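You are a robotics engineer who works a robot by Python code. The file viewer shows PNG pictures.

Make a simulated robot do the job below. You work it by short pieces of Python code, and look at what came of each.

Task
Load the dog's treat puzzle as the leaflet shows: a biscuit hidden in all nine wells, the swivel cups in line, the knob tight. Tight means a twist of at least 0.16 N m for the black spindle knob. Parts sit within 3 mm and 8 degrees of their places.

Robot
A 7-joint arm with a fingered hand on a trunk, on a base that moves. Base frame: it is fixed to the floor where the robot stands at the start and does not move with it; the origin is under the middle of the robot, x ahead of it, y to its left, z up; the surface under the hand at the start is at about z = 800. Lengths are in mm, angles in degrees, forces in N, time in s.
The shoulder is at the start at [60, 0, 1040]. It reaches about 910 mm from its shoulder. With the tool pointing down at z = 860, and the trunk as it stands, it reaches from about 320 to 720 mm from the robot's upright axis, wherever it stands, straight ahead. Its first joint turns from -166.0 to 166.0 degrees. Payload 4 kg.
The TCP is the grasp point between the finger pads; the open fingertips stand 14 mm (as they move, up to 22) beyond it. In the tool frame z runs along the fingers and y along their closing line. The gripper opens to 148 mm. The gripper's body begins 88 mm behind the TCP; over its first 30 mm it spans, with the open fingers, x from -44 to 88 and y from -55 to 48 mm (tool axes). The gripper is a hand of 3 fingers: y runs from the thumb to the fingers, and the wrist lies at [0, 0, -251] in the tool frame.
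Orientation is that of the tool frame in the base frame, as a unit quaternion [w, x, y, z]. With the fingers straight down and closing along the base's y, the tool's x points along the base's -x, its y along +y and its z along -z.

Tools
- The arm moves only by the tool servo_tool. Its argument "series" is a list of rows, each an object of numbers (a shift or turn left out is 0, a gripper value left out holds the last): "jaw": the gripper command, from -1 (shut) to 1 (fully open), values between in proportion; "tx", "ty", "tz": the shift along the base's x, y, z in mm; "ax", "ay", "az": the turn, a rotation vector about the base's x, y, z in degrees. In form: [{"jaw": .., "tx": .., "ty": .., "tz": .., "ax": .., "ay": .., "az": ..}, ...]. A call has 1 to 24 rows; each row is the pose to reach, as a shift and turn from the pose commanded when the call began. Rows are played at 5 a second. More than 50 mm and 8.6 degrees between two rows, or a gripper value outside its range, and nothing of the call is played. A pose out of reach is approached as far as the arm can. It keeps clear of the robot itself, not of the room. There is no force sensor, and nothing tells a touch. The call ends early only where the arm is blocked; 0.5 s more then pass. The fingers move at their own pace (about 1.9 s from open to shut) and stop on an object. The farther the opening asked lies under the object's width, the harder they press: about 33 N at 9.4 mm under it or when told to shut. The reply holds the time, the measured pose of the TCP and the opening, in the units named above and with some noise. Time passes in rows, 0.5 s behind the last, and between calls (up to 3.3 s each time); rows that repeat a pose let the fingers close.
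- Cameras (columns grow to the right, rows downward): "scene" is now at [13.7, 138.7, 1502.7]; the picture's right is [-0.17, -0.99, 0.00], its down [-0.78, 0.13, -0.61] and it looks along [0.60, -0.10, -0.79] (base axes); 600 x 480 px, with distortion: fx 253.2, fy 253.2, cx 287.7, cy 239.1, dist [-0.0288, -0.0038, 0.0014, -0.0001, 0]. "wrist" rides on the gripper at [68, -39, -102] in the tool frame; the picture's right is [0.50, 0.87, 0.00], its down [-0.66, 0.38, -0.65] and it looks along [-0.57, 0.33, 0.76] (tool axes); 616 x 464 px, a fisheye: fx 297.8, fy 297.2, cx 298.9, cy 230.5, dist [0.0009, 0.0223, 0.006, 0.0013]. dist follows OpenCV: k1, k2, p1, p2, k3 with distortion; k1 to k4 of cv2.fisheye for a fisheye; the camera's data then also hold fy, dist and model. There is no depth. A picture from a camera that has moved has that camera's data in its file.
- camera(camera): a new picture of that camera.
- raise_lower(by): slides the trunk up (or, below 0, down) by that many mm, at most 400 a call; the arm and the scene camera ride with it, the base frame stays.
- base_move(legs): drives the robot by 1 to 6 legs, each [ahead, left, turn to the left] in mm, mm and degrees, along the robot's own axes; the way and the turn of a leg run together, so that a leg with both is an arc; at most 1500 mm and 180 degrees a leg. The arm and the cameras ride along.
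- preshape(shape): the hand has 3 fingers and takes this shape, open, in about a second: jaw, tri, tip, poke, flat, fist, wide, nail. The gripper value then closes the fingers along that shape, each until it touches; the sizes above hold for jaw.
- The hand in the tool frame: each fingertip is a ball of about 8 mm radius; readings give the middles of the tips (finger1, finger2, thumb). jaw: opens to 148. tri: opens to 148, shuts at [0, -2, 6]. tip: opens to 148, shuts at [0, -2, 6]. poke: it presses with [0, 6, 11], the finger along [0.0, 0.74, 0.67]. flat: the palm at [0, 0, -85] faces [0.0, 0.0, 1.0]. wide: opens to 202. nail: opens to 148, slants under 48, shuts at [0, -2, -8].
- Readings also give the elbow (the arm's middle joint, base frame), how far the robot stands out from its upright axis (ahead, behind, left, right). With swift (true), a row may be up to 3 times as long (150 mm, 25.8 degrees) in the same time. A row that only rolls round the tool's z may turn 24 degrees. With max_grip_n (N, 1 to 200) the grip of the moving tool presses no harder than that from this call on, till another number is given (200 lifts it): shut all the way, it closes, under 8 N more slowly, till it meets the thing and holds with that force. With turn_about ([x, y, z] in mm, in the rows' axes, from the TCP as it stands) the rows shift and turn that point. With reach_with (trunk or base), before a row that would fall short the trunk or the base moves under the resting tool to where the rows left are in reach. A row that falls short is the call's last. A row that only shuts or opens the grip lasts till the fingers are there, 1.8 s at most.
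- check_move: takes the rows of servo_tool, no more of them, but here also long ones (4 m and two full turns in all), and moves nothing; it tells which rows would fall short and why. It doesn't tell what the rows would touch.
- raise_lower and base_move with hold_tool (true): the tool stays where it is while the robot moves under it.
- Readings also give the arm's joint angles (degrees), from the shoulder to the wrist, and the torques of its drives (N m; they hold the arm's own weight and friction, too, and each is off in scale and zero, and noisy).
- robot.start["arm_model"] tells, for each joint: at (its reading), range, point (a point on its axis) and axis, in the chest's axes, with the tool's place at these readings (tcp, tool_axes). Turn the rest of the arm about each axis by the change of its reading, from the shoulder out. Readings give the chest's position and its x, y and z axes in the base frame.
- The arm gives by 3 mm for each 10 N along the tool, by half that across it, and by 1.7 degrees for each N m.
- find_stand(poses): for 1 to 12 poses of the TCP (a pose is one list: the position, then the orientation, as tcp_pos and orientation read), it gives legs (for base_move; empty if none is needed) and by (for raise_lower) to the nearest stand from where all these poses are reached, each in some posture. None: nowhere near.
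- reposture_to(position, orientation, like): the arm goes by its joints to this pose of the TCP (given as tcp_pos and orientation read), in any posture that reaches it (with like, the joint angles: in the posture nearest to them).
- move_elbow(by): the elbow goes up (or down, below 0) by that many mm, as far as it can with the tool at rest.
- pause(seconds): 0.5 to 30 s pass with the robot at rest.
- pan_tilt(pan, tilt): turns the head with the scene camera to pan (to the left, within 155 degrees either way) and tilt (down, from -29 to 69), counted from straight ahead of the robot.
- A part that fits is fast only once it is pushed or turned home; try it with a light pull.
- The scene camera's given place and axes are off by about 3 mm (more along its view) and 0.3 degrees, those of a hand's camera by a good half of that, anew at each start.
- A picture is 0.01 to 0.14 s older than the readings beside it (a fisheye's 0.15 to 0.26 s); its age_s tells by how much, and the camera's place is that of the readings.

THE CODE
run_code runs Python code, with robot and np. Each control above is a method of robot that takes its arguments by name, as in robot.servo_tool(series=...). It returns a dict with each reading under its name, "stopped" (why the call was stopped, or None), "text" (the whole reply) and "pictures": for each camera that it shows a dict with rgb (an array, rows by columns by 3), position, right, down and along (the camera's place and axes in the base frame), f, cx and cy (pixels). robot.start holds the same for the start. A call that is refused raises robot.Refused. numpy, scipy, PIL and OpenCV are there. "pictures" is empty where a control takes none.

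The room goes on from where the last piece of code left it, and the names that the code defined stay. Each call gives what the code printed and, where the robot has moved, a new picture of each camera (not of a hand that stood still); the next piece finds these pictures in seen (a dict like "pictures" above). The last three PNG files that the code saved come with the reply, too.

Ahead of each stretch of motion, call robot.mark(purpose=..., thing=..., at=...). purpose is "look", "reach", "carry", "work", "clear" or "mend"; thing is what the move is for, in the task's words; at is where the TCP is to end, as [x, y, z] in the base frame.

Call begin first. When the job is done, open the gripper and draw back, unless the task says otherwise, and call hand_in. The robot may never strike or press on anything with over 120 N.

Request:
begin()

```text
The code runs in /workdir/runs/start0.
clock: 0.0
tcp_pos: [354.8, 183.2, 1127.5]
orientation: [0.0, 0.0, 1.0, 0.001]
gripper_width: 147.9
shape: jaw
fingertips: [[71.6, 41.7, 5.8], [-71.7, 41.0, 6.4], [0.4, -82.0, 6.0]]
joint angles: [-26.8, -2.5, 4.7, 100.1, 0.2, 82.5, -58.6]
joint torques: [-0.09, -8.43, -0.5, -4.52, 0.03, 0.1, -0.03]
elbow: [74.8, 11.6, 1379.0]
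trunk travel left (down, up): [-475.0, 115.0]
robot x, y, heading: [-1.3, 1.1, -0.2]
stands out: [438.0, 285.0, 325.0, 261.0]
chest position: [-0.4, -0.1, 1046.3]
chest axes: [[1.0, 0.0, 0.0], [0.0, 1.0, -0.0001], [0.0, 0.0001, 1.0]]
head pan, tilt: [-9.6, 52.4]
at 0 s; pictures: scene, wrist
```

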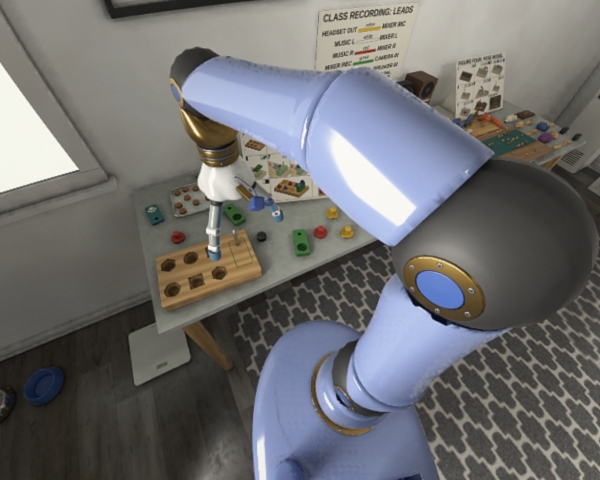

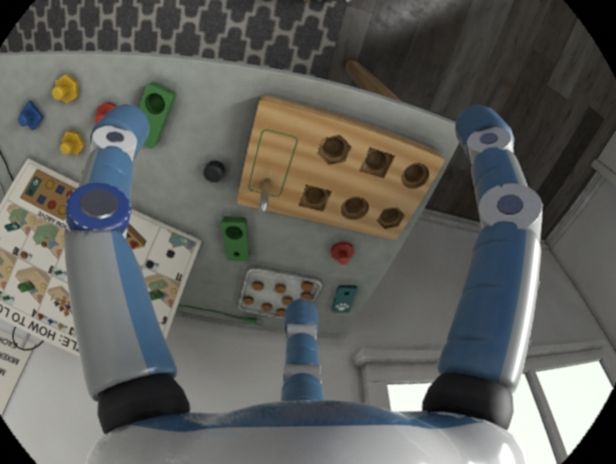

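```python
import cv2, json
from PIL import Image
st=robot.start
for k,v in st.items():
    if k not in('pictures',): print(k, v)
for n,p in st['pictures'].items():
    print(n,{k:v for k,v in p.items() if k!='rgb'})
def crop(rgb,box,s,name):
    x0,y0,x1,y1=box
    im=Image.fromarray(rgb[y0:y1,x0:x1]).resize((int((x1-x0)*s),int((y1-y0)*s)),Image.BICUBIC)
    im.save(name)
crop(st['pictures']['scene']['rgb'],(120,110,400,340),4,'a.png')
crop(np.ascontiguousarray(st['pictures']['wrist']['rgb'][::-1,::-1]),(140,100,616,420),2.6,'b.png')
```

```text
stopped None
text clock: 0.0
tcp_pos: [354.8, 183.2, 1127.5]
orientation: [0.0, 0.0, 1.0, 0.001]
gripper_width: 147.9
shape: jaw
fingertips: [[71.6, 41.7, 5.8], [-71.7, 41.0, 6.4], [0.4, -82.0, 6.0]]
joint angles: [-26.8, -2.5, 4.7, 100.1, 0.2, 82.5, -58.6]
joint torques: [-0.09, -8.43, -0.5, -4.52, 0.03, 0.1, -0.03]
elbow: [74.8, 11.6, 1379.0]
trunk travel left (down, up): [-475.0, 115.0]
robot x, y, heading: [-1.3, 1.1, -0.2]
stands out: [438.0, 285.0, 325.0, 261.0]
chest position: [-0.4, -0.1, 1046.3]
chest axes: [[1.0, 0.0, 0.0], [0.0, 1.0, -0.0001], [0.0, 0.0001, 1.0]]
head pan, tilt: [-9.6, 52.4]
clock 0.0
tcp_pos [354.8, 183.2, 1127.5]
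orientation [0.0, 0.0, 1.0, 0.001]
gripper_width 147.9
shape jaw
fingertips [[71.6, 41.7, 5.8], [-71.7, 41.0, 6.4], [0.4, -82.0, 6.0]]
joint angles [-26.8, -2.5, 4.7, 100.1, 0.2, 82.5, -58.6]
joint torques [-0.09, -8.43, -0.5, -4.52, 0.03, 0.1, -0.03]
elbow [74.8, 11.6, 1379.0]
trunk travel left (down, up) [-475.0, 115.0]
robot x, y, heading [-1.3, 1.1, -0.2]
stands out [438.0, 285.0, 325.0, 261.0]
chest position [-0.4, -0.1, 1046.3]
chest axes [[1.0, 0.0, 0.0], [0.0, 1.0, -0.0001], [0.0, 0.0001, 1.0]]
head pan, tilt [-9.6, 52.4]
arm_model {'at': [-26.77, -2.54, 4.69, 100.06, 0.2, 82.47, -58.55], 'range': [[-164.0, 164.0], [-84.0, 118.0], [-147.0, 147.0], [2.0, 147.0], [-164.0, 164.0], [-115.0, 115.0], [-172.0, 172.0]], 'point': [[60.0, -0.1, -167.5], [60.0, -0.1, -5.6], [56.0, -2.1, 95.3], [77.8, 12.2, 332.3], [169.3, 68.3, 354.9], [355.3, 182.0, 326.2], [355.4, 182.0, 256.2]], 'axis': [[0.0, 0.0001, -1.0], [-0.4505, 0.8928, 0.0001], [-0.0396, -0.0201, 0.999], [-0.5219, 0.853, -0.0035], [0.8459, 0.517, -0.1308], [-0.5215, 0.8532, -0.0001], [0.0002, 0.0, -1.0]], 'slides': [False, False, False, False, False, False, False], 'tcp': [355.4, 182.0, 75.5], 'tool_axes': [[-1.0, 0.0002, -0.0002], [0.0002, 1.0, 0.0], [0.0002, 0.0, -1.0]]}
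scene {'position': array([  13.7,  138.7, 1502.7]), 'right': array([-1.665e-01, -9.860e-01,  1.000e-04]), 'down': array([-0.7808,  0.1318, -0.6107]), 'along': array([ 0.6022, -0.1018, -0.7919]), 'f': 253.2, 'cx': 287.7, 'cy': 239.1, 'fy': 253.2, 'dist': array([-0.0288, -0.0038,  0.0014, -0.0001,  0.    ]), 'model': 'radial', 'age_s': 0.047}
wrist {'position': array([ 287.3,  142. , 1229.7]), 'right': array([-0.4997,  0.8662, -0.0011]), 'down': array([0.6552, 0.3788, 0.6536]), 'along': array([ 0.5665,  0.3259, -0.7569]), 'f': 297.8, 'cx': 298.9, 'cy': 230.5, 'fy': 297.2, 'dist': array([0.0009, 0.0223, 0.006 , 0.0013]), 'model': 'fisheye', 'age_s': 0.196}
at 0 s; pictures: a.png, b.png
```

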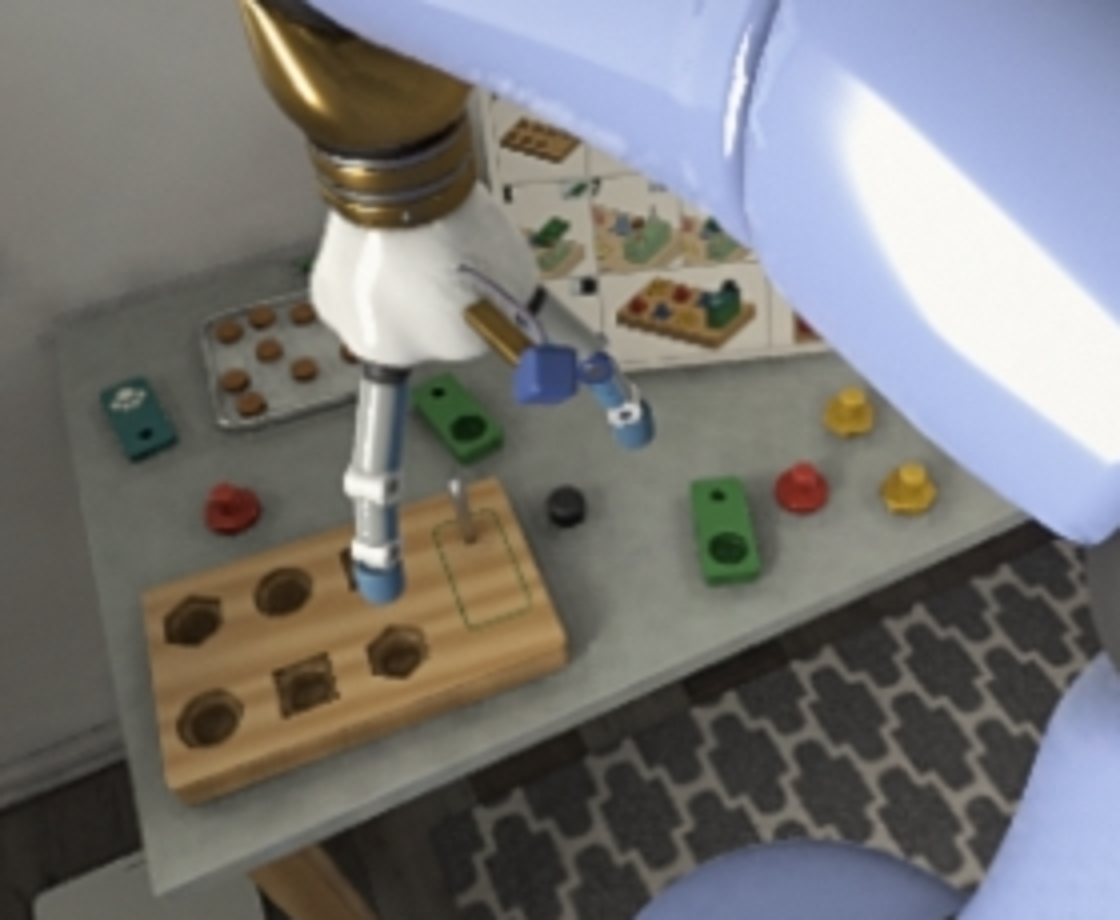

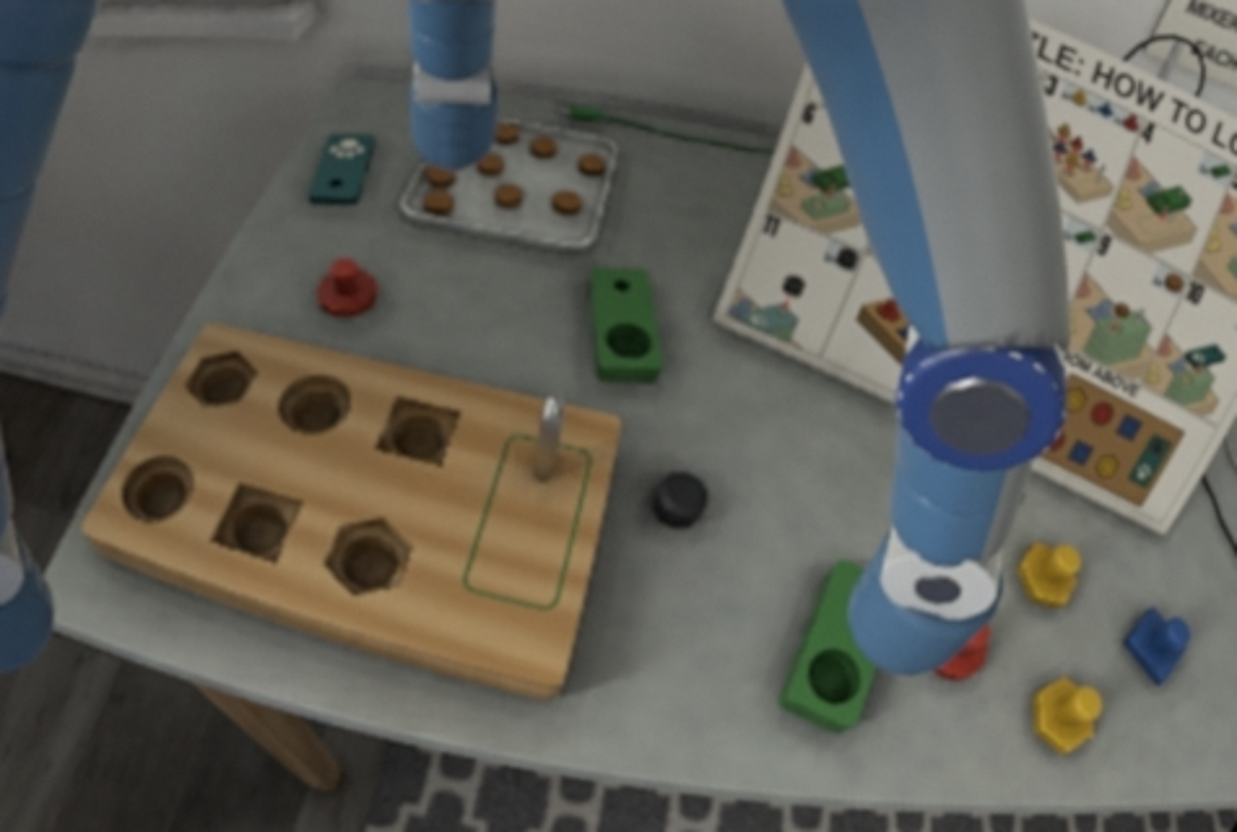

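```python
from scipy.spatial.transform import Rotation as Rot
def camR(p):
    R=np.array([p['right'],p['down'],p['along']],float).T
    u,s,vt=np.linalg.svd(R); return u@vt
def Kof(p): return np.array([[p['f'],0,p['cx']],[0,p.get('fy',p['f']),p['cy']],[0,0,1.]])
def proj(p,P):
    P=np.atleast_2d(np.array(P,float)); c=(P-np.array(p['position']))@camR(p)
    d=np.array(p['dist'],float)
    if p['model']=='fisheye':
        r=np.hypot(c[:,0],c[:,1]); th=np.arctan2(r,c[:,2])
        td=th*(1+d[0]*th**2+d[1]*th**4+d[2]*th**6+d[3]*th**8)
        s=td/np.maximum(r,1e-9)
        x=c[:,0]*s;y=c[:,1]*s
    else:
        z=np.maximum(c[:,2],1e-6)
        x0=c[:,0]/z;y0=c[:,1]/z;r2=np.minimum(x0**2+y0**2,4)
        k=1+d[0]*r2+d[1]*r2**2+d[4]*r2**3
        x=x0*k+2*d[2]*x0*y0+d[3]*(r2+2*x0**2); y=y0*k+d[2]*(r2+2*y0**2)+2*d[3]*x0*y0
    return np.stack([p['cx']+p['f']*x,p['cy']+p.get('fy',p['f'])*y],1)
def ray(p,uv):
    uv=np.array(uv,float).reshape(-1,1,2); d=np.array(p['dist'],float)
    if p['model']=='fisheye':
        x=(uv[:,0,0]-p['cx'])/p['f']; y=(uv[:,0,1]-p['cy'])/p['fy']; td=np.hypot(x,y); th=td.copy()
        for i in range(20):
            f=th*(1+d[0]*th**2+d[1]*th**4+d[2]*th**6+d[3]*th**8)-td
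            th-=f/(1+3*d[0]*th**2+5*d[1]*th**4+7*d[2]*th**6+9*d[3]*th**8)
        s=np.sin(th)/np.maximum(td,1e-9); c=np.stack([x*s,y*s,np.cos(th)],1)
    else:
        n=cv2.undistortPoints(uv,Kof(p),d).reshape(-1,2); c=np.c_[n,np.ones(len(n))]; c/=np.linalg.norm(c,axis=1)[:,None]
    return c@camR(p).T
def onz(p,uv,z):
    r=ray(p,uv); o=np.array(p['position']); t=(z-o[2])/r[:,2]; return o+r*t[:,None]
def tri(obs):
    A=np.zeros((3,3));b=np.zeros(3)
    for p,uv in obs:
        r=ray(p,uv)[0];M=np.eye(3)-np.outer(r,r);A+=M;b+=M@np.array(p['position'])
    X=np.linalg.solve(A,b)
    return X,[np.round(proj(p,X)[0]-np.array(uv),1).tolist() for p,uv in obs]
def ortho(p,z,x0,x1,y0,y1,s=2,grid=50,name=None):
    # picture: up=+x, left=+y
    xs=np.arange(x1,x0,-1/s); ys=np.arange(y1,y0,-1/s)
    X,Y=np.meshgrid(xs,ys,indexing='ij')
    uv=proj(p,np.c_[X.ravel(),Y.ravel(),np.full(X.size,z)]).reshape(X.shape+(2,)).astype(np.float32)
    im=cv2.remap(p['rgb'],uv[...,0],uv[...,1],cv2.INTER_CUBIC)
    if grid:
        ov=im.copy()
        for x in np.arange(np.ceil(x0/grid)*grid,x1+1e-6,grid):
            r=int(round((x1-x)*s)); cv2.line(ov,(0,r),(im.shape[1],r),(0,255,255),1)
        for y in np.arange(np.ceil(y0/grid)*grid,y1+1e-6,grid):
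            c=int(round((y1-y)*s)); cv2.line(ov,(c,0),(c,im.shape[0]),(0,255,255),1)
        im=cv2.addWeighted(ov,0.3,im,0.7,0)
        for x in np.arange(np.ceil(x0/grid)*grid,x1+1e-6,grid):
            r=int(round((x1-x)*s)); cv2.putText(im,'%d'%x,(2,r-2),0,0.4,(255,255,0),1)
        for y in np.arange(np.ceil(y0/grid)*grid,y1+1e-6,grid):
            c=int(round((y1-y)*s)); cv2.putText(im,'%d'%y,(c+2,12),0,0.4,(255,255,0),1)
    if name: Image.fromarray(im).save(name)
    return im
S0=st['pictures']['scene'];W0=st['pictures']['wrist']
ortho(S0,800,200,900,-500,560,1.2,50,'a.png');ortho(W0,800,200,900,-500,560,1.2,50,'b.png')
def sc(u,v): return (120+(u+.5)/4-.5,110+(v+.5)/4-.5)
def wr(u,v): return (615-(140+(u+.5)/2.6-.5),463-(100+(v+.5)/2.6-.5))
for n,a,b in [('knob',(566,503),(680,495)),('spin top',(455,485),(552,403)),('spin bot',(470,539),(544,478)),('well',(208,717),(158,488)),('well2',(397,652),(367,556)),('cornerNR',(569,640),(566,680)),('bisc',(251,404),(439,201)),('lidhole',(145,434),(336,183)),('cuphole',(437,393),(622,286)),('leaflet corner',(490,380),(714,316))]:
    print(n,tri([(S0,sc(*a)),(W0,wr(*b))]))
```

```text
knob (array([521.71931952, 138.59181494, 872.55794193]), [[-0.0, 0.0], [-0.0, -0.0]])
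spin top (array([505.69094677, 215.81296124, 927.80434219]), [[0.6, 0.5], [0.6, 1.6]])
spin bot (array([500.19657712, 212.97055985, 868.03741772]), [[1.0, 0.4], [1.5, 1.8]])
well (array([389.56821809, 409.7891703 , 844.77595302]), [[0.8, 0.6], [0.5, 1.7]])
well2 (array([416.92365215, 273.92822904, 853.63740459]), [[0.6, 0.3], [0.7, 1.2]])
cornerNR (array([405.48975516, 149.49339647, 856.82467196]), [[0.1, -0.0], [0.1, 0.1]])
bisc (array([742.24814599, 422.81962358, 807.32179375]), [[0.1, 0.6], [-0.4, 0.9]])
lidhole (array([717.51406244, 516.90966961, 809.33634303]), [[0.1, 0.6], [-0.3, 0.9]])
cuphole (array([755.49018246, 251.1246829 , 778.09698984]), [[0.1, 0.7], [-0.5, 1.3]])
leaflet corner (array([-591.78370439,   91.09325188, 2077.3147933 ]), [[1.100586813161648e+16, 8604277015705638.0], [8785.5, -919.6]])
at 0 s; pictures: a.png, b.png
```

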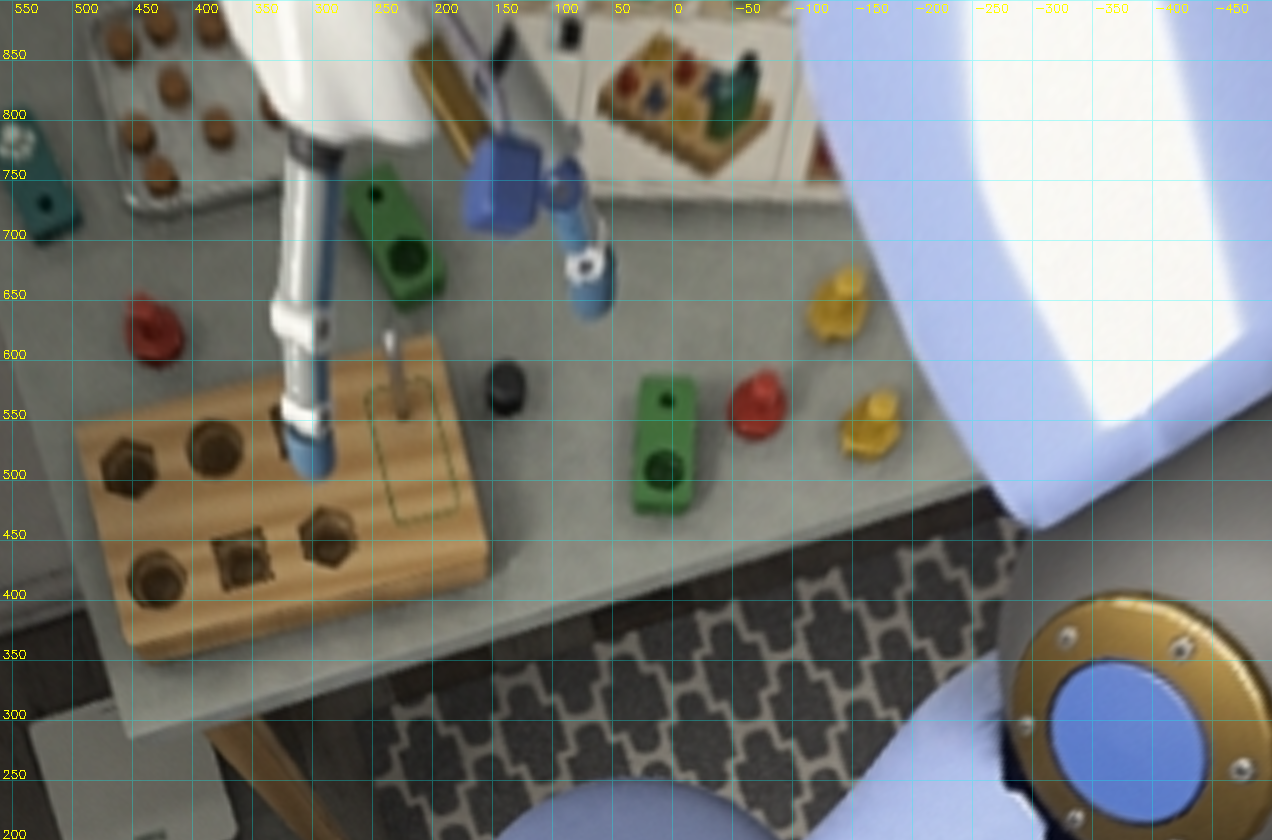

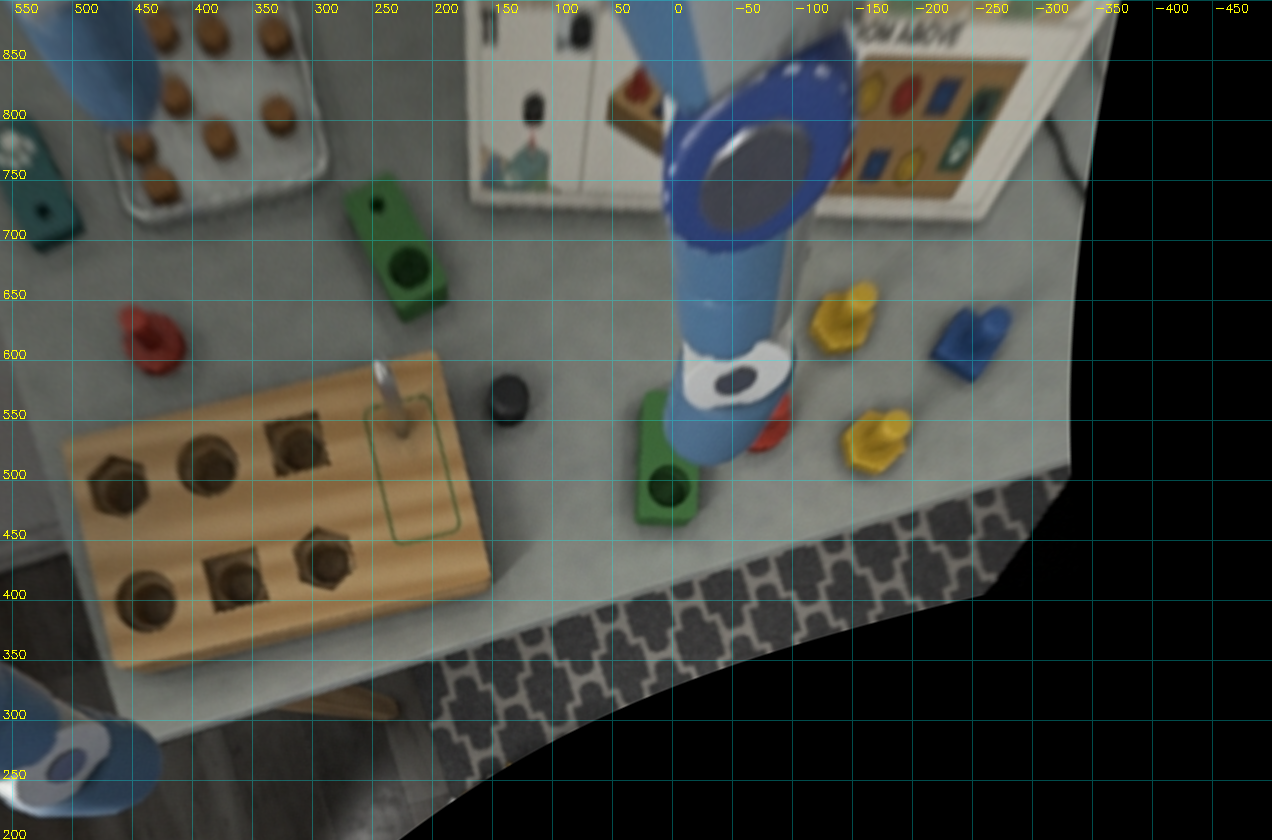

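```python
from scipy.spatial.transform import Slerp
def q2R(q): return Rot.from_quat([q[1],q[2],q[3],q[0]])
def R2q(R):
    x,y,z,w=R.as_quat(); return [float(w),float(x),float(y),float(z)]
R0=Rot.from_matrix(np.diag([-1.,1,-1]))
def Rz(a): return Rot.from_euler('z',a,degrees=True)
def Rd(yaw,tilt=0,az=0):
    # tool down, yawed; leaning so that fingers point toward azimuth az by tilt
    ax=np.array([np.sin(np.radians(az)),-np.cos(np.radians(az)),0])
    return Rot.from_rotvec(ax*np.radians(tilt))*Rz(yaw)*R0
G={'p':np.array(st['tcp_pos'],float),'R':q2R(st['orientation']),'jaw':1.0,'last':st}
# hand camera in the tool frame
Rt=q2R(st['orientation']).as_matrix()
CAMP=Rt.T@(W0['position']-np.array(st['tcp_pos'])); CAMR=Rt.T@camR(W0)
print(CAMP,CAMR.T)
def fakecam(p,R):
    M=R.as_matrix(); c=dict(W0); c['position']=np.array(p)+M@CAMP; C=M@CAMR
    c['right'],c['down'],c['along']=C.T; return c
def rows_for(way,step=40,astep=7,p0=None,Rs=None,j0=None,ease=True):
    # way: list of (pos,R,jaw); piecewise path with rounded timing
    p0=G['p'] if p0 is None else p0; Rs=G['R'] if Rs is None else Rs; j=G['jaw'] if j0 is None else j0
    out=[];p=p0;R=Rs
    for w in way:
        p1=np.array(w[0],float) if w[0] is not None else p
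        R1=w[1] if len(w)>1 and w[1] is not None else R
        j1=w[2] if len(w)>2 and w[2] is not None else j
        s=w[3] if len(w)>3 else step
        ang=np.degrees((R1*R.inv()).magnitude())
        n=int(max(1,np.ceil(np.linalg.norm(p1-p)/s-1e-6),np.ceil(ang/astep-1e-6)))
        rv=(R1*R.inv()).as_rotvec()
        for i in range(1,n+1):
            t=i/n
            out.append((p+(p1-p)*t,Rot.from_rotvec(rv*t)*R,j+(j1-j)*t))
        p,R,j=p1,R1,j1
    return out
def rel(rows,p0,Rs):
    ser=[]
    for p,R,j in rows:
        d=p-p0; a=np.degrees((R*Rs.inv()).as_rotvec())
        ser.append(dict(jaw=float(np.clip(j,-1,1)),tx=float(d[0]),ty=float(d[1]),tz=float(d[2]),ax=float(a[0]),ay=float(a[1]),az=float(a[2])))
    return ser
def brief(r):
    R=q2R(r['orientation']); e=np.degrees((R*G['R'].inv()).as_rotvec())
    print('t',r['clock'],'tcp',r['tcp_pos'],'err',np.round(np.array(r['tcp_pos'])-G['p'],1),'rot err',np.round(e,1),'w',r['gripper_width'],'stopped',r['stopped'],'\n   q',r['joint angles'],'tq',r['joint torques'])
def play(rows,**kw):
    while rows:
        ch=rows[:24];rows=rows[24:]
        r=robot.servo_tool(series=rel(ch,G['p'],G['R']),**kw)
        G['p'],G['R'],G['jaw']=ch[-1];G['last']=r
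        if r['stopped']:
            brief(r);print(r['text']);raise RuntimeError('stopped')
    brief(r);return r
def go(way,step=40,astep=7,**kw): return play(rows_for(way,step,astep),**kw)
def sync(r=None):
    r=r or G['last'];G['p']=np.array(r['tcp_pos'],float);G['R']=q2R(r['orientation']);G['last']=r
def chk(way):
    r=robot.check_move(series=rel([(np.array(w[0],float),w[1],1) for w in way],G['p'],G['R']));print(r['text'])
R1=Rd(-30,33,0)
for P in [(560,-5,1010),(540,-5,1020)]:
    c=fakecam(P,R1);print(c['position'],c['along'])
    print(proj(c,[(730,170,803),(720,-260,803),(850,170,1100),(840,-260,1100)]))
chk([((540,-5,1020),R1)])
print(robot.find_stand(poses=[[870,430,812]+R2q(Rd(0)),[400,410,860]+R2q(Rd(0))])['text'])
```

```text
[  67.5         -40.9955178  -102.28219552] [[ 0.4997105   0.86618792  0.00281264]
 [-0.65523352  0.38012907 -0.65281769]
 [-0.56653196  0.32437692  0.75750984]]
[ 438.07633047   -6.75315986 1052.77937866] [ 0.96006995 -0.00234733 -0.27975021]
[[432.34081113 112.28056171]
 [116.86881019 114.28140495]
 [422.79871811 342.61839676]
 [127.80031968 336.87405579]]
[ 418.07633047   -6.75315986 1062.77937866] [ 0.96006995 -0.00234733 -0.27975021]
[[425.75954171 115.29684898]
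 [125.2477111  116.85221353]
 [417.50331239 335.11959234]
 [134.74313526 329.98282066]]
every row is in reach
fingertips at the last pose, as now bent (base frame): [[509.0, 65.0, 991.0], [613.0, -6.0, 1058.0], [509.0, -77.0, 991.0]]
legs: [[450.0, 0.0, 0.0]]
by: 100.0
at 0 s; pictures: scene, wrist
```

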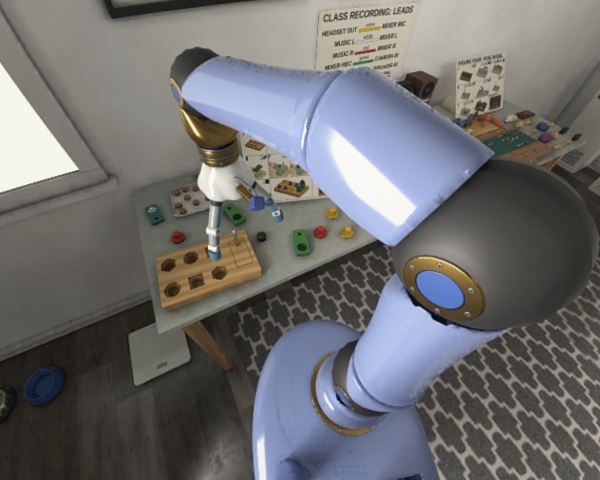

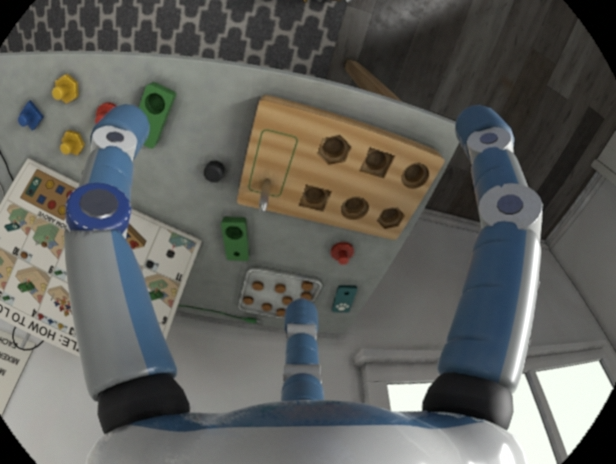

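```python
P=(555,-40,1005)
robot.mark(purpose='look',thing='leaflet',at=list(P))
r=go([(P,Rd(-30,33,0),1)],step=35)
```

```text
t 3.4 tcp [556.3, -42.0, 1003.5] err [ 1.3 -2.  -1.5] rot err [ 0.3 -0.1 -0. ] w 147.9 stopped None 
   q [-5.3, 7.4, -12.7, 119.0, 14.8, 21.5, -78.9] tq [0.27, -10.46, -0.15, -4.57, 0.19, -0.65, -0.09]
at 3 s; pictures: scene, wrist
```

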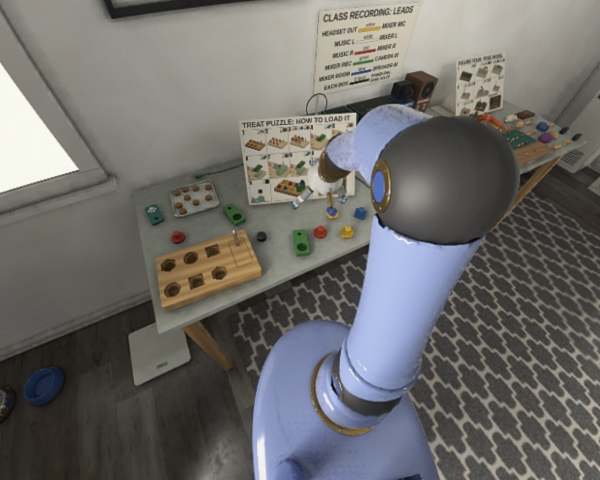

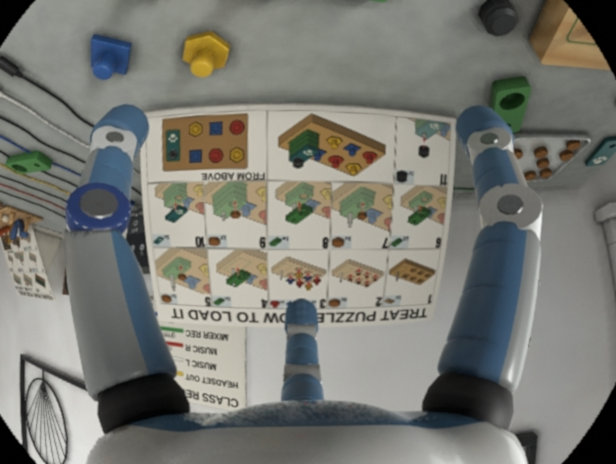

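```python
def snap(cam,n=4):
    ps=[robot.camera(camera=cam)['pictures'][cam] for i in range(n)]
    p=dict(ps[-1]); p['rgb']=np.mean([q['rgb'] for q in ps],0).round().astype(np.uint8)
    for k in('position','right','down','along'): p[k]=np.mean([q[k] for q in ps],0)
    return p
t0=robot.camera(camera='wrist');print(t0['text'])
W1=snap('wrist',3);S1=snap('scene',3)
print(robot.camera(camera='scene').get('clock'))
im=np.ascontiguousarray(W1['rgb'][::-1,::-1])
crop(im,(155,130,485,365),4.5,'a.png')
crop(W1['rgb'],(0,0,616,464),2,'b.png')
crop(S1['rgb'],(120,90,440,340),4,'c.png')
```

```text
taken
None
at 3 s; pictures: a.png, b.png, c.png
```

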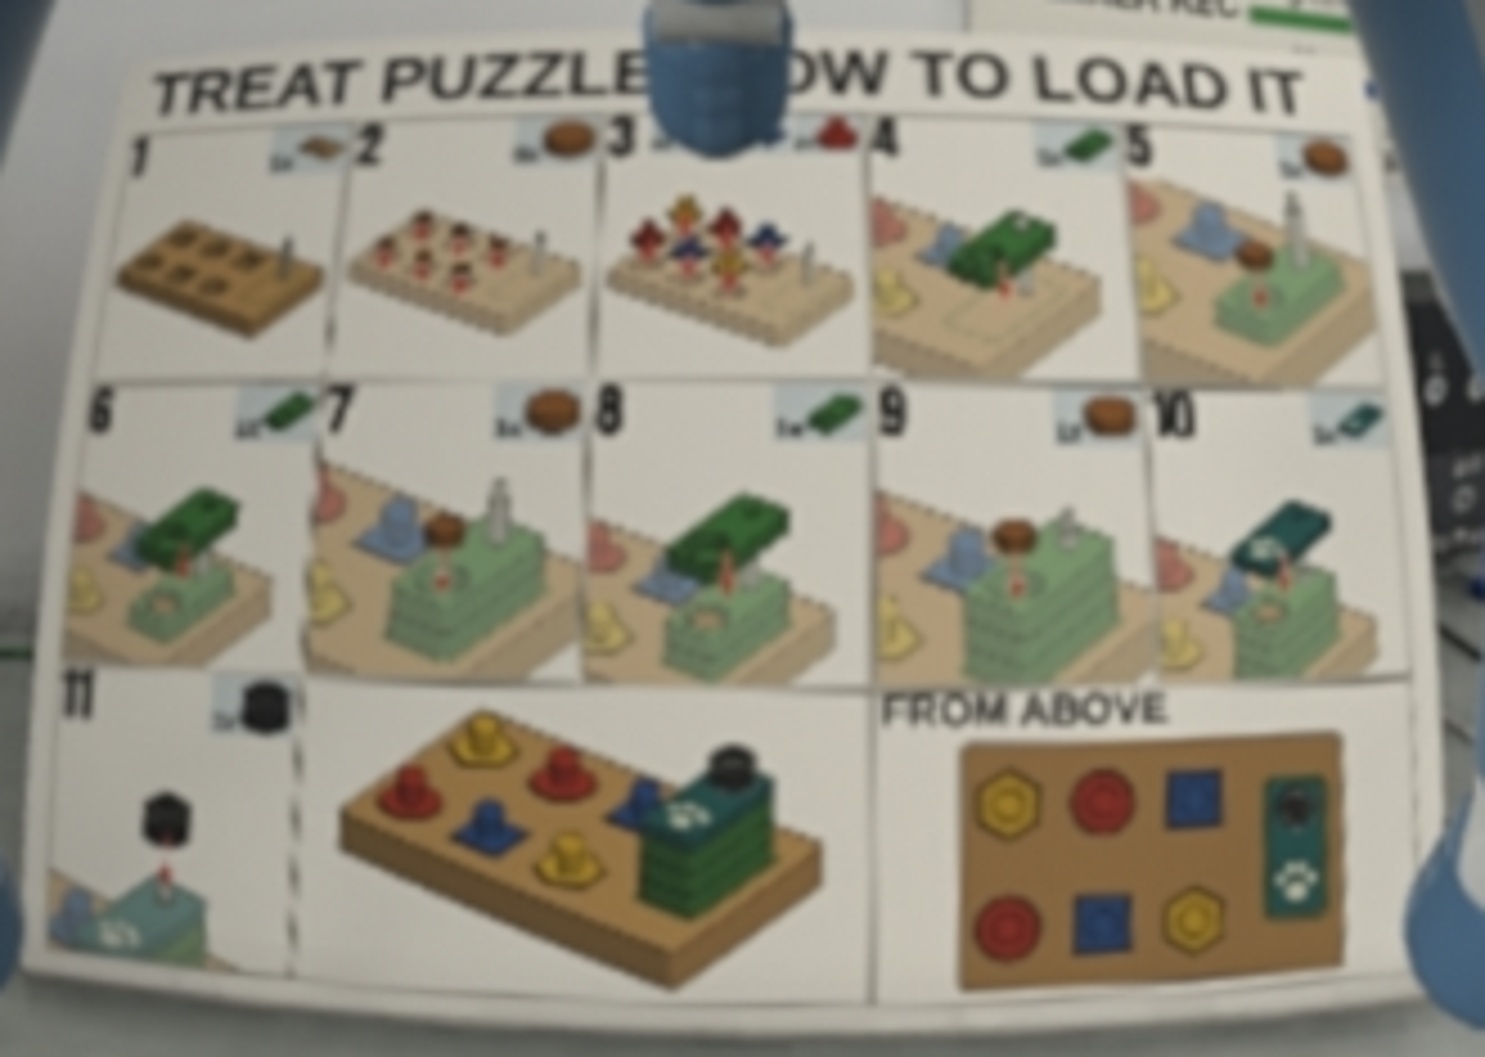

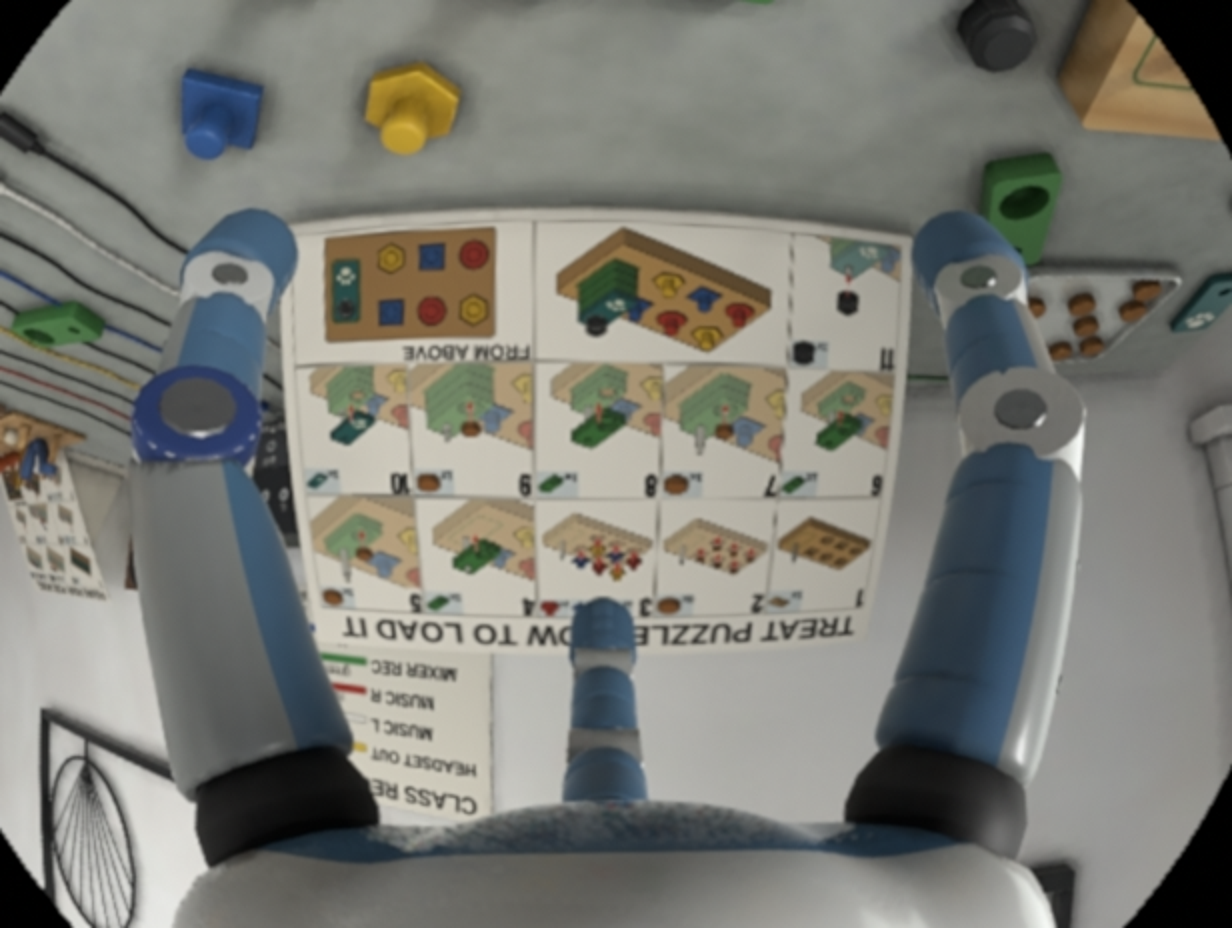

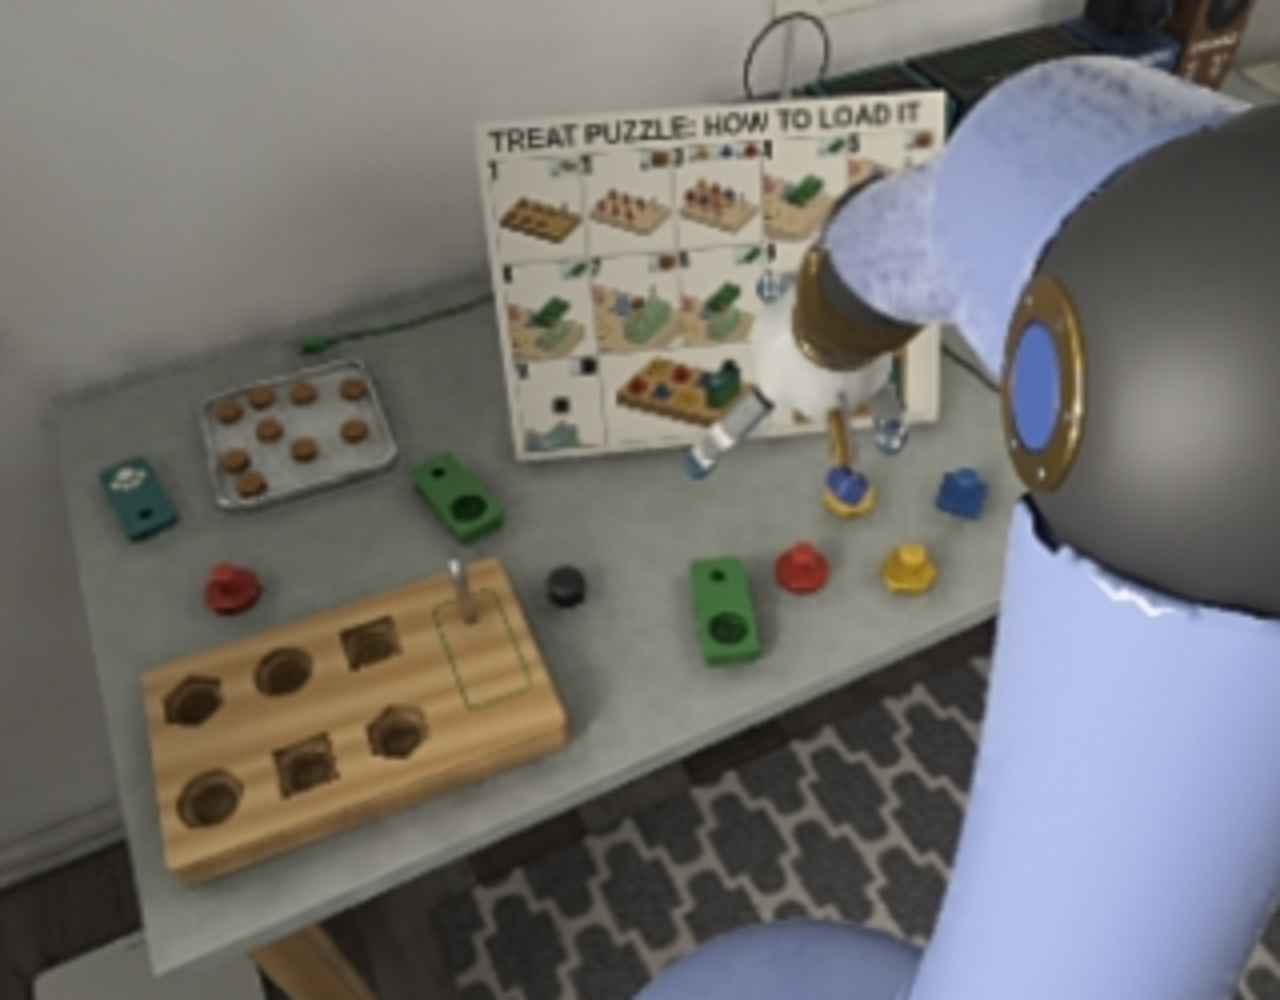

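```python
def s1(u,v): return (120+(u+.5)/4-.5,90+(v+.5)/4-.5)
def w1(u,v): return ((u+.5)/2-.5,(v+.5)/2-.5)
for n,obs in [
 ('knob top',[(S1,s1(566,581)),(W0,wr(682,493)),(W1,w1(1001,42))]),
 ('blue top',[(S1,s1(967,477)),(W0,wr(1174,632)),(W1,w1(205,140))]),
 ('yellow top',[(W0,wr(1068,557)),(W1,w1(404,135))]),
 ('cup well',[(S1,s1(468,508)),(W0,wr(628,341)),(W1,w1(1024,202))]),
 ('board far right',[(S1,s1(498,561)),(W0,wr(621,419)),(W1,w1(1085,125))]),
 ('bisc near',[(S1,s1(251,483)),(W0,wr(439,200)),(W1,w1(1148,290))]),
 ('bisc mid',[(S1,s1(304,448)),(W0,wr(509,194)),(W1,w1(1082,303))]),
 ('bisc far',[(S1,s1(302,392)),(W0,wr(543,145)),(W1,w1(1060,348))]),
 ('leaf BL',[(S1,s1(517,461)),(W0,wr(714,316)),(W1,w1(915,235))]),
 ('leaf TL',[(S1,s1(474,122)),(W1,w1(866,640))]),
 ('leaf TR',[(S1,s1(944,92)),(W1,w1(322,635))]),
 ('paw',[(S1,s1(128,478)),(W0,wr(347,147)),(W1,w1(1203,317))]),
 ]:
    X,e=tri(obs);print(n,np.round(X,1),e)
print('cup3',onz(W1,w1(55,325),815))
print('table',onz(S1,[s1(157,972),s1(50,402),s1(997,612),s1(480,275)],800))
ortho(W1,805,400,1200,-1100,-100,1,50,'a.png')
crop(W1['rgb'],(0,0,160,320),4,'b.png')
crop(S0['rgb'],(400,40,600,200),6,'c.png')
```

```text
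knob top [560.7 137.4 820. ] [[0.4, 1.2], [-0.6, 1.2], [0.6, 2.6]]
blue top [ 605.  -233.2  837.2] [[-0.2, 1.7], [-1.3, 1.5], [0.0, 2.7]]
yellow top [ 620.  -130.6  838.8] [[0.2, -0.4], [-0.0, 0.9]]
cup well [661.  216.8 820. ] [[0.4, 1.1], [-0.0, 1.3], [-0.2, 1.4]]
board far right [579.2 192.3 839. ] [[0.3, 0.7], [0.0, 0.8], [-0.0, 1.3]]
bisc near [733.8 419.  814.7] [[0.3, 0.9], [0.2, 0.5], [-0.6, 1.5]]
bisc mid [775.3 372.9 811.6] [[0.3, 1.2], [0.3, 0.5], [-0.8, 2.0]]
bisc far [817.8 366.7 840.8] [[0.9, 2.1], [2.0, 0.3], [-2.3, 4.6]]
leaf BL [724.1 168.8 810.8] [[0.3, 0.9], [0.7, 0.0], [-0.7, 3.0]]
leaf TL [ 882.8  166.7 1067.2] [[-0.4, 0.5], [-1.1, 0.9]]
leaf TR [ 882.2 -260.8 1061.6] [[0.4, 0.1], [0.9, 0.1]]
paw [758.8 535.8 815.5] [[0.2, 1.2], [0.3, 0.0], [-0.9, 2.2]]
cup3 [[ 777.71808424 -546.00256404  815.        ]]
table [[ 287.05704588  451.95834109  800.        ]
 [ 912.67940991  647.38047419  800.        ]
 [ 485.99314481 -227.57487942  800.        ]
 [1056.19530127  190.6478191   800.        ]]
at 3 s; pictures: a.png, b.png, c.png
```

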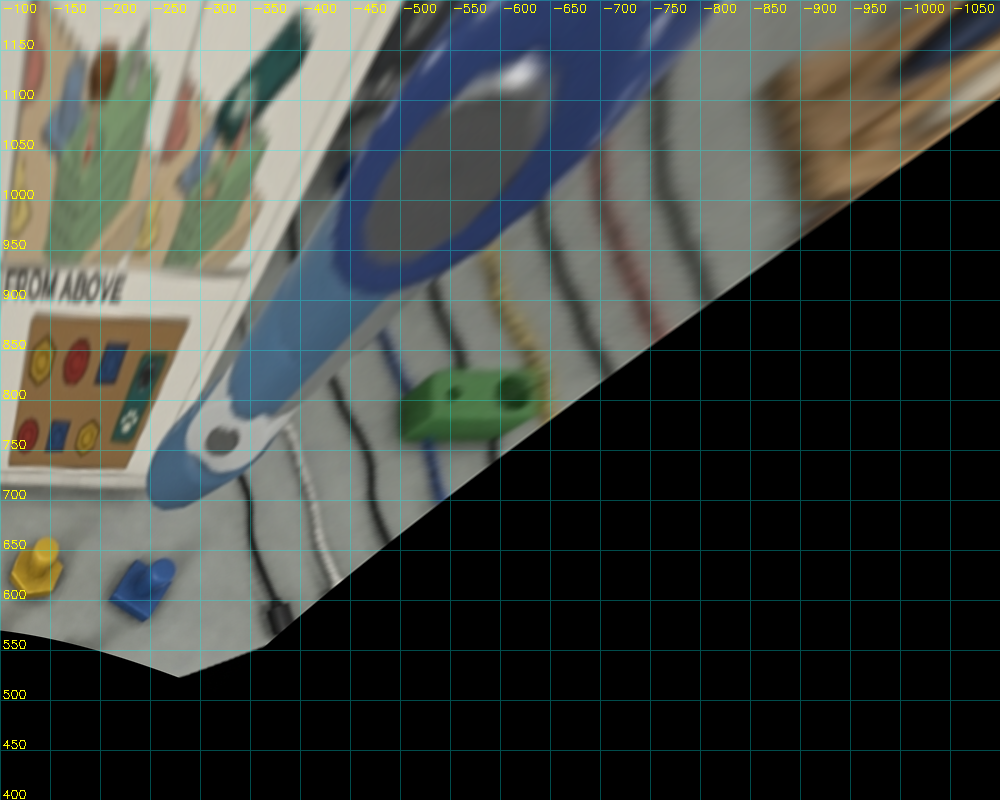

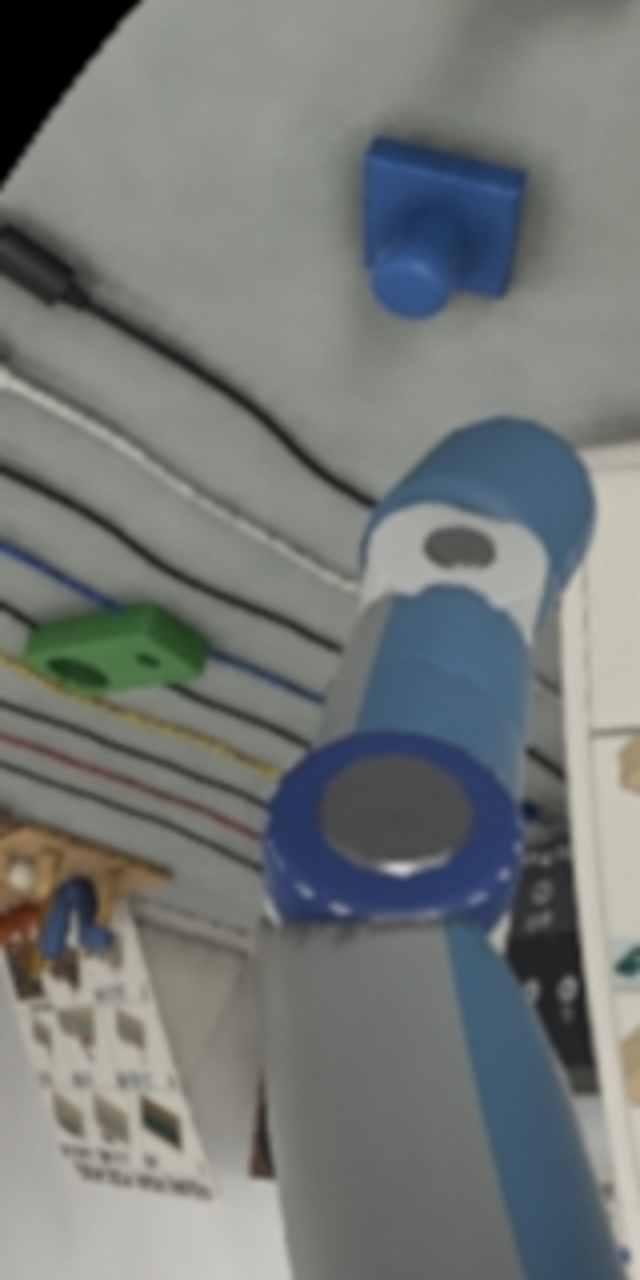

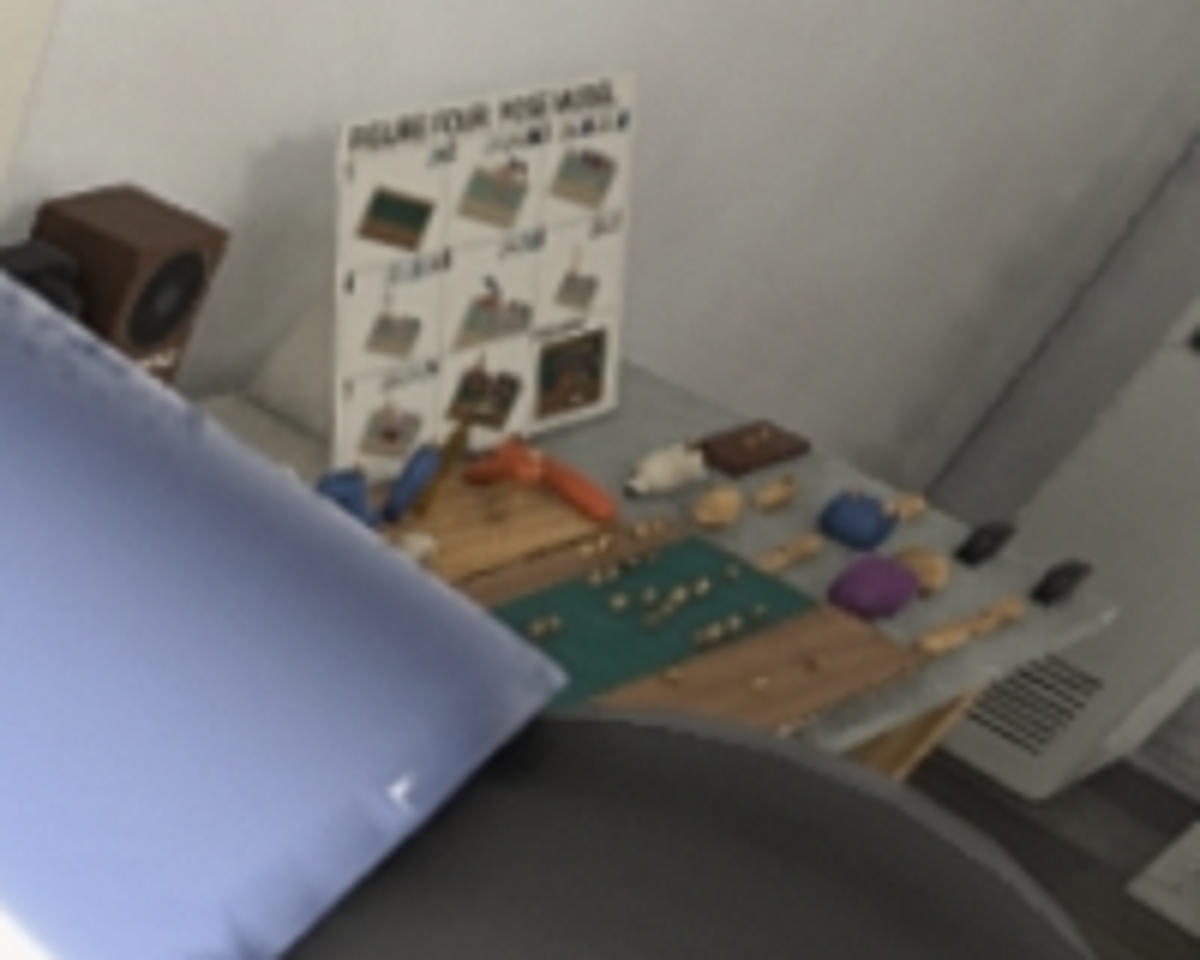

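```python
print(G['last']['text'])
for i in range(4):
    p=robot.camera(camera='wrist')['pictures']['wrist'];print(p['position'],p['along'],p['age_s'])
out=[(253,478),(253,440),(256,400),(263,370),(275,345),(292,329),(315,321),(335,321),(350,326),(412,402),(424,430),(432,455),(437,478)]
for z in (250,400,550,650,750,800,850):
    print(z,np.round(onz(S1,out,z)[:,:2]).astype(int).tolist())
crop(S1['rgb'],(100,280,500,480),3,'a.png')
```

```text
clock: 3.4
tcp_pos: [556.3, -42.0, 1003.5]
orientation: [0.275, 0.249, 0.926, 0.076]
gripper_width: 147.9
shape: jaw
fingertips: [[71.6, 41.7, 5.8], [-71.7, 41.0, 6.4], [0.4, -82.0, 6.0]]
joint angles: [-5.3, 7.4, -12.7, 119.0, 14.8, 21.5, -78.9]
joint torques: [0.27, -10.46, -0.15, -4.57, 0.19, -0.65, -0.09]
elbow: [141.1, -1.2, 1365.0]
joints allow a turn about the tool's z of: [290.0, -100.0]
trunk travel left (down, up): [-475.0, 115.0]
robot x, y, heading: [-1.3, 1.1, -0.2]
stands out: [638.0, 285.0, 325.0, 261.0]
chest position: [-0.4, -0.1, 1046.3]
chest axes: [[1.0, 0.0, 0.0], [0.0, 1.0, -0.0001], [0.0, 0.0001, 1.0]]
head pan, tilt: [-9.6, 52.4]
[ 434.7  -41.8 1047.3] [ 0.9609 -0.0016 -0.2769] 0.21
[ 434.7  -41.8 1047.3] [ 0.9609 -0.0016 -0.2769] 0.21
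[ 434.7  -41.8 1047.3] [ 0.9609 -0.0016 -0.2769] 0.21
[ 434.7  -41.8 1047.3] [ 0.9609 -0.0016 -0.2769] 0.21
250 [[-105, 288], [9, 277], [143, 253], [253, 210], [352, 142], [413, 50], [433, -71], [416, -170], [379, -236], [21, -397], [-79, -402], [-160, -396], [-228, -383]]
400 [[-91, 270], [9, 261], [127, 239], [225, 202], [311, 142], [365, 60], [383, -46], [368, -133], [335, -192], [20, -332], [-68, -337], [-139, -332], [-199, -320]]
550 [[-77, 252], [10, 244], [112, 225], [196, 193], [271, 142], [317, 71], [332, -21], [320, -96], [291, -147], [19, -268], [-57, -272], [-119, -268], [-170, -258]]
650 [[-67, 240], [10, 233], [102, 216], [177, 188], [244, 141], [285, 78], [299, -4], [287, -71], [262, -117], [19, -226], [-50, -229], [-105, -225], [-151, -216]]
750 [[-58, 228], [11, 222], [91, 207], [158, 182], [217, 141], [254, 85], [266, 13], [255, -47], [233, -87], [18, -183], [-42, -186], [-91, -183], [-132, -175]]
800 [[-53, 222], [11, 216], [86, 203], [148, 179], [203, 141], [238, 89], [249, 21], [239, -34], [219, -72], [18, -162], [-39, -165], [-84, -161], [-122, -154]]
850 [[-48, 216], [11, 211], [81, 198], [139, 176], [190, 141], [222, 92], [232, 29], [223, -22], [204, -57], [18, -140], [-35, -143], [-77, -140], [-112, -133]]
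at 3 s; pictures: a.png
```

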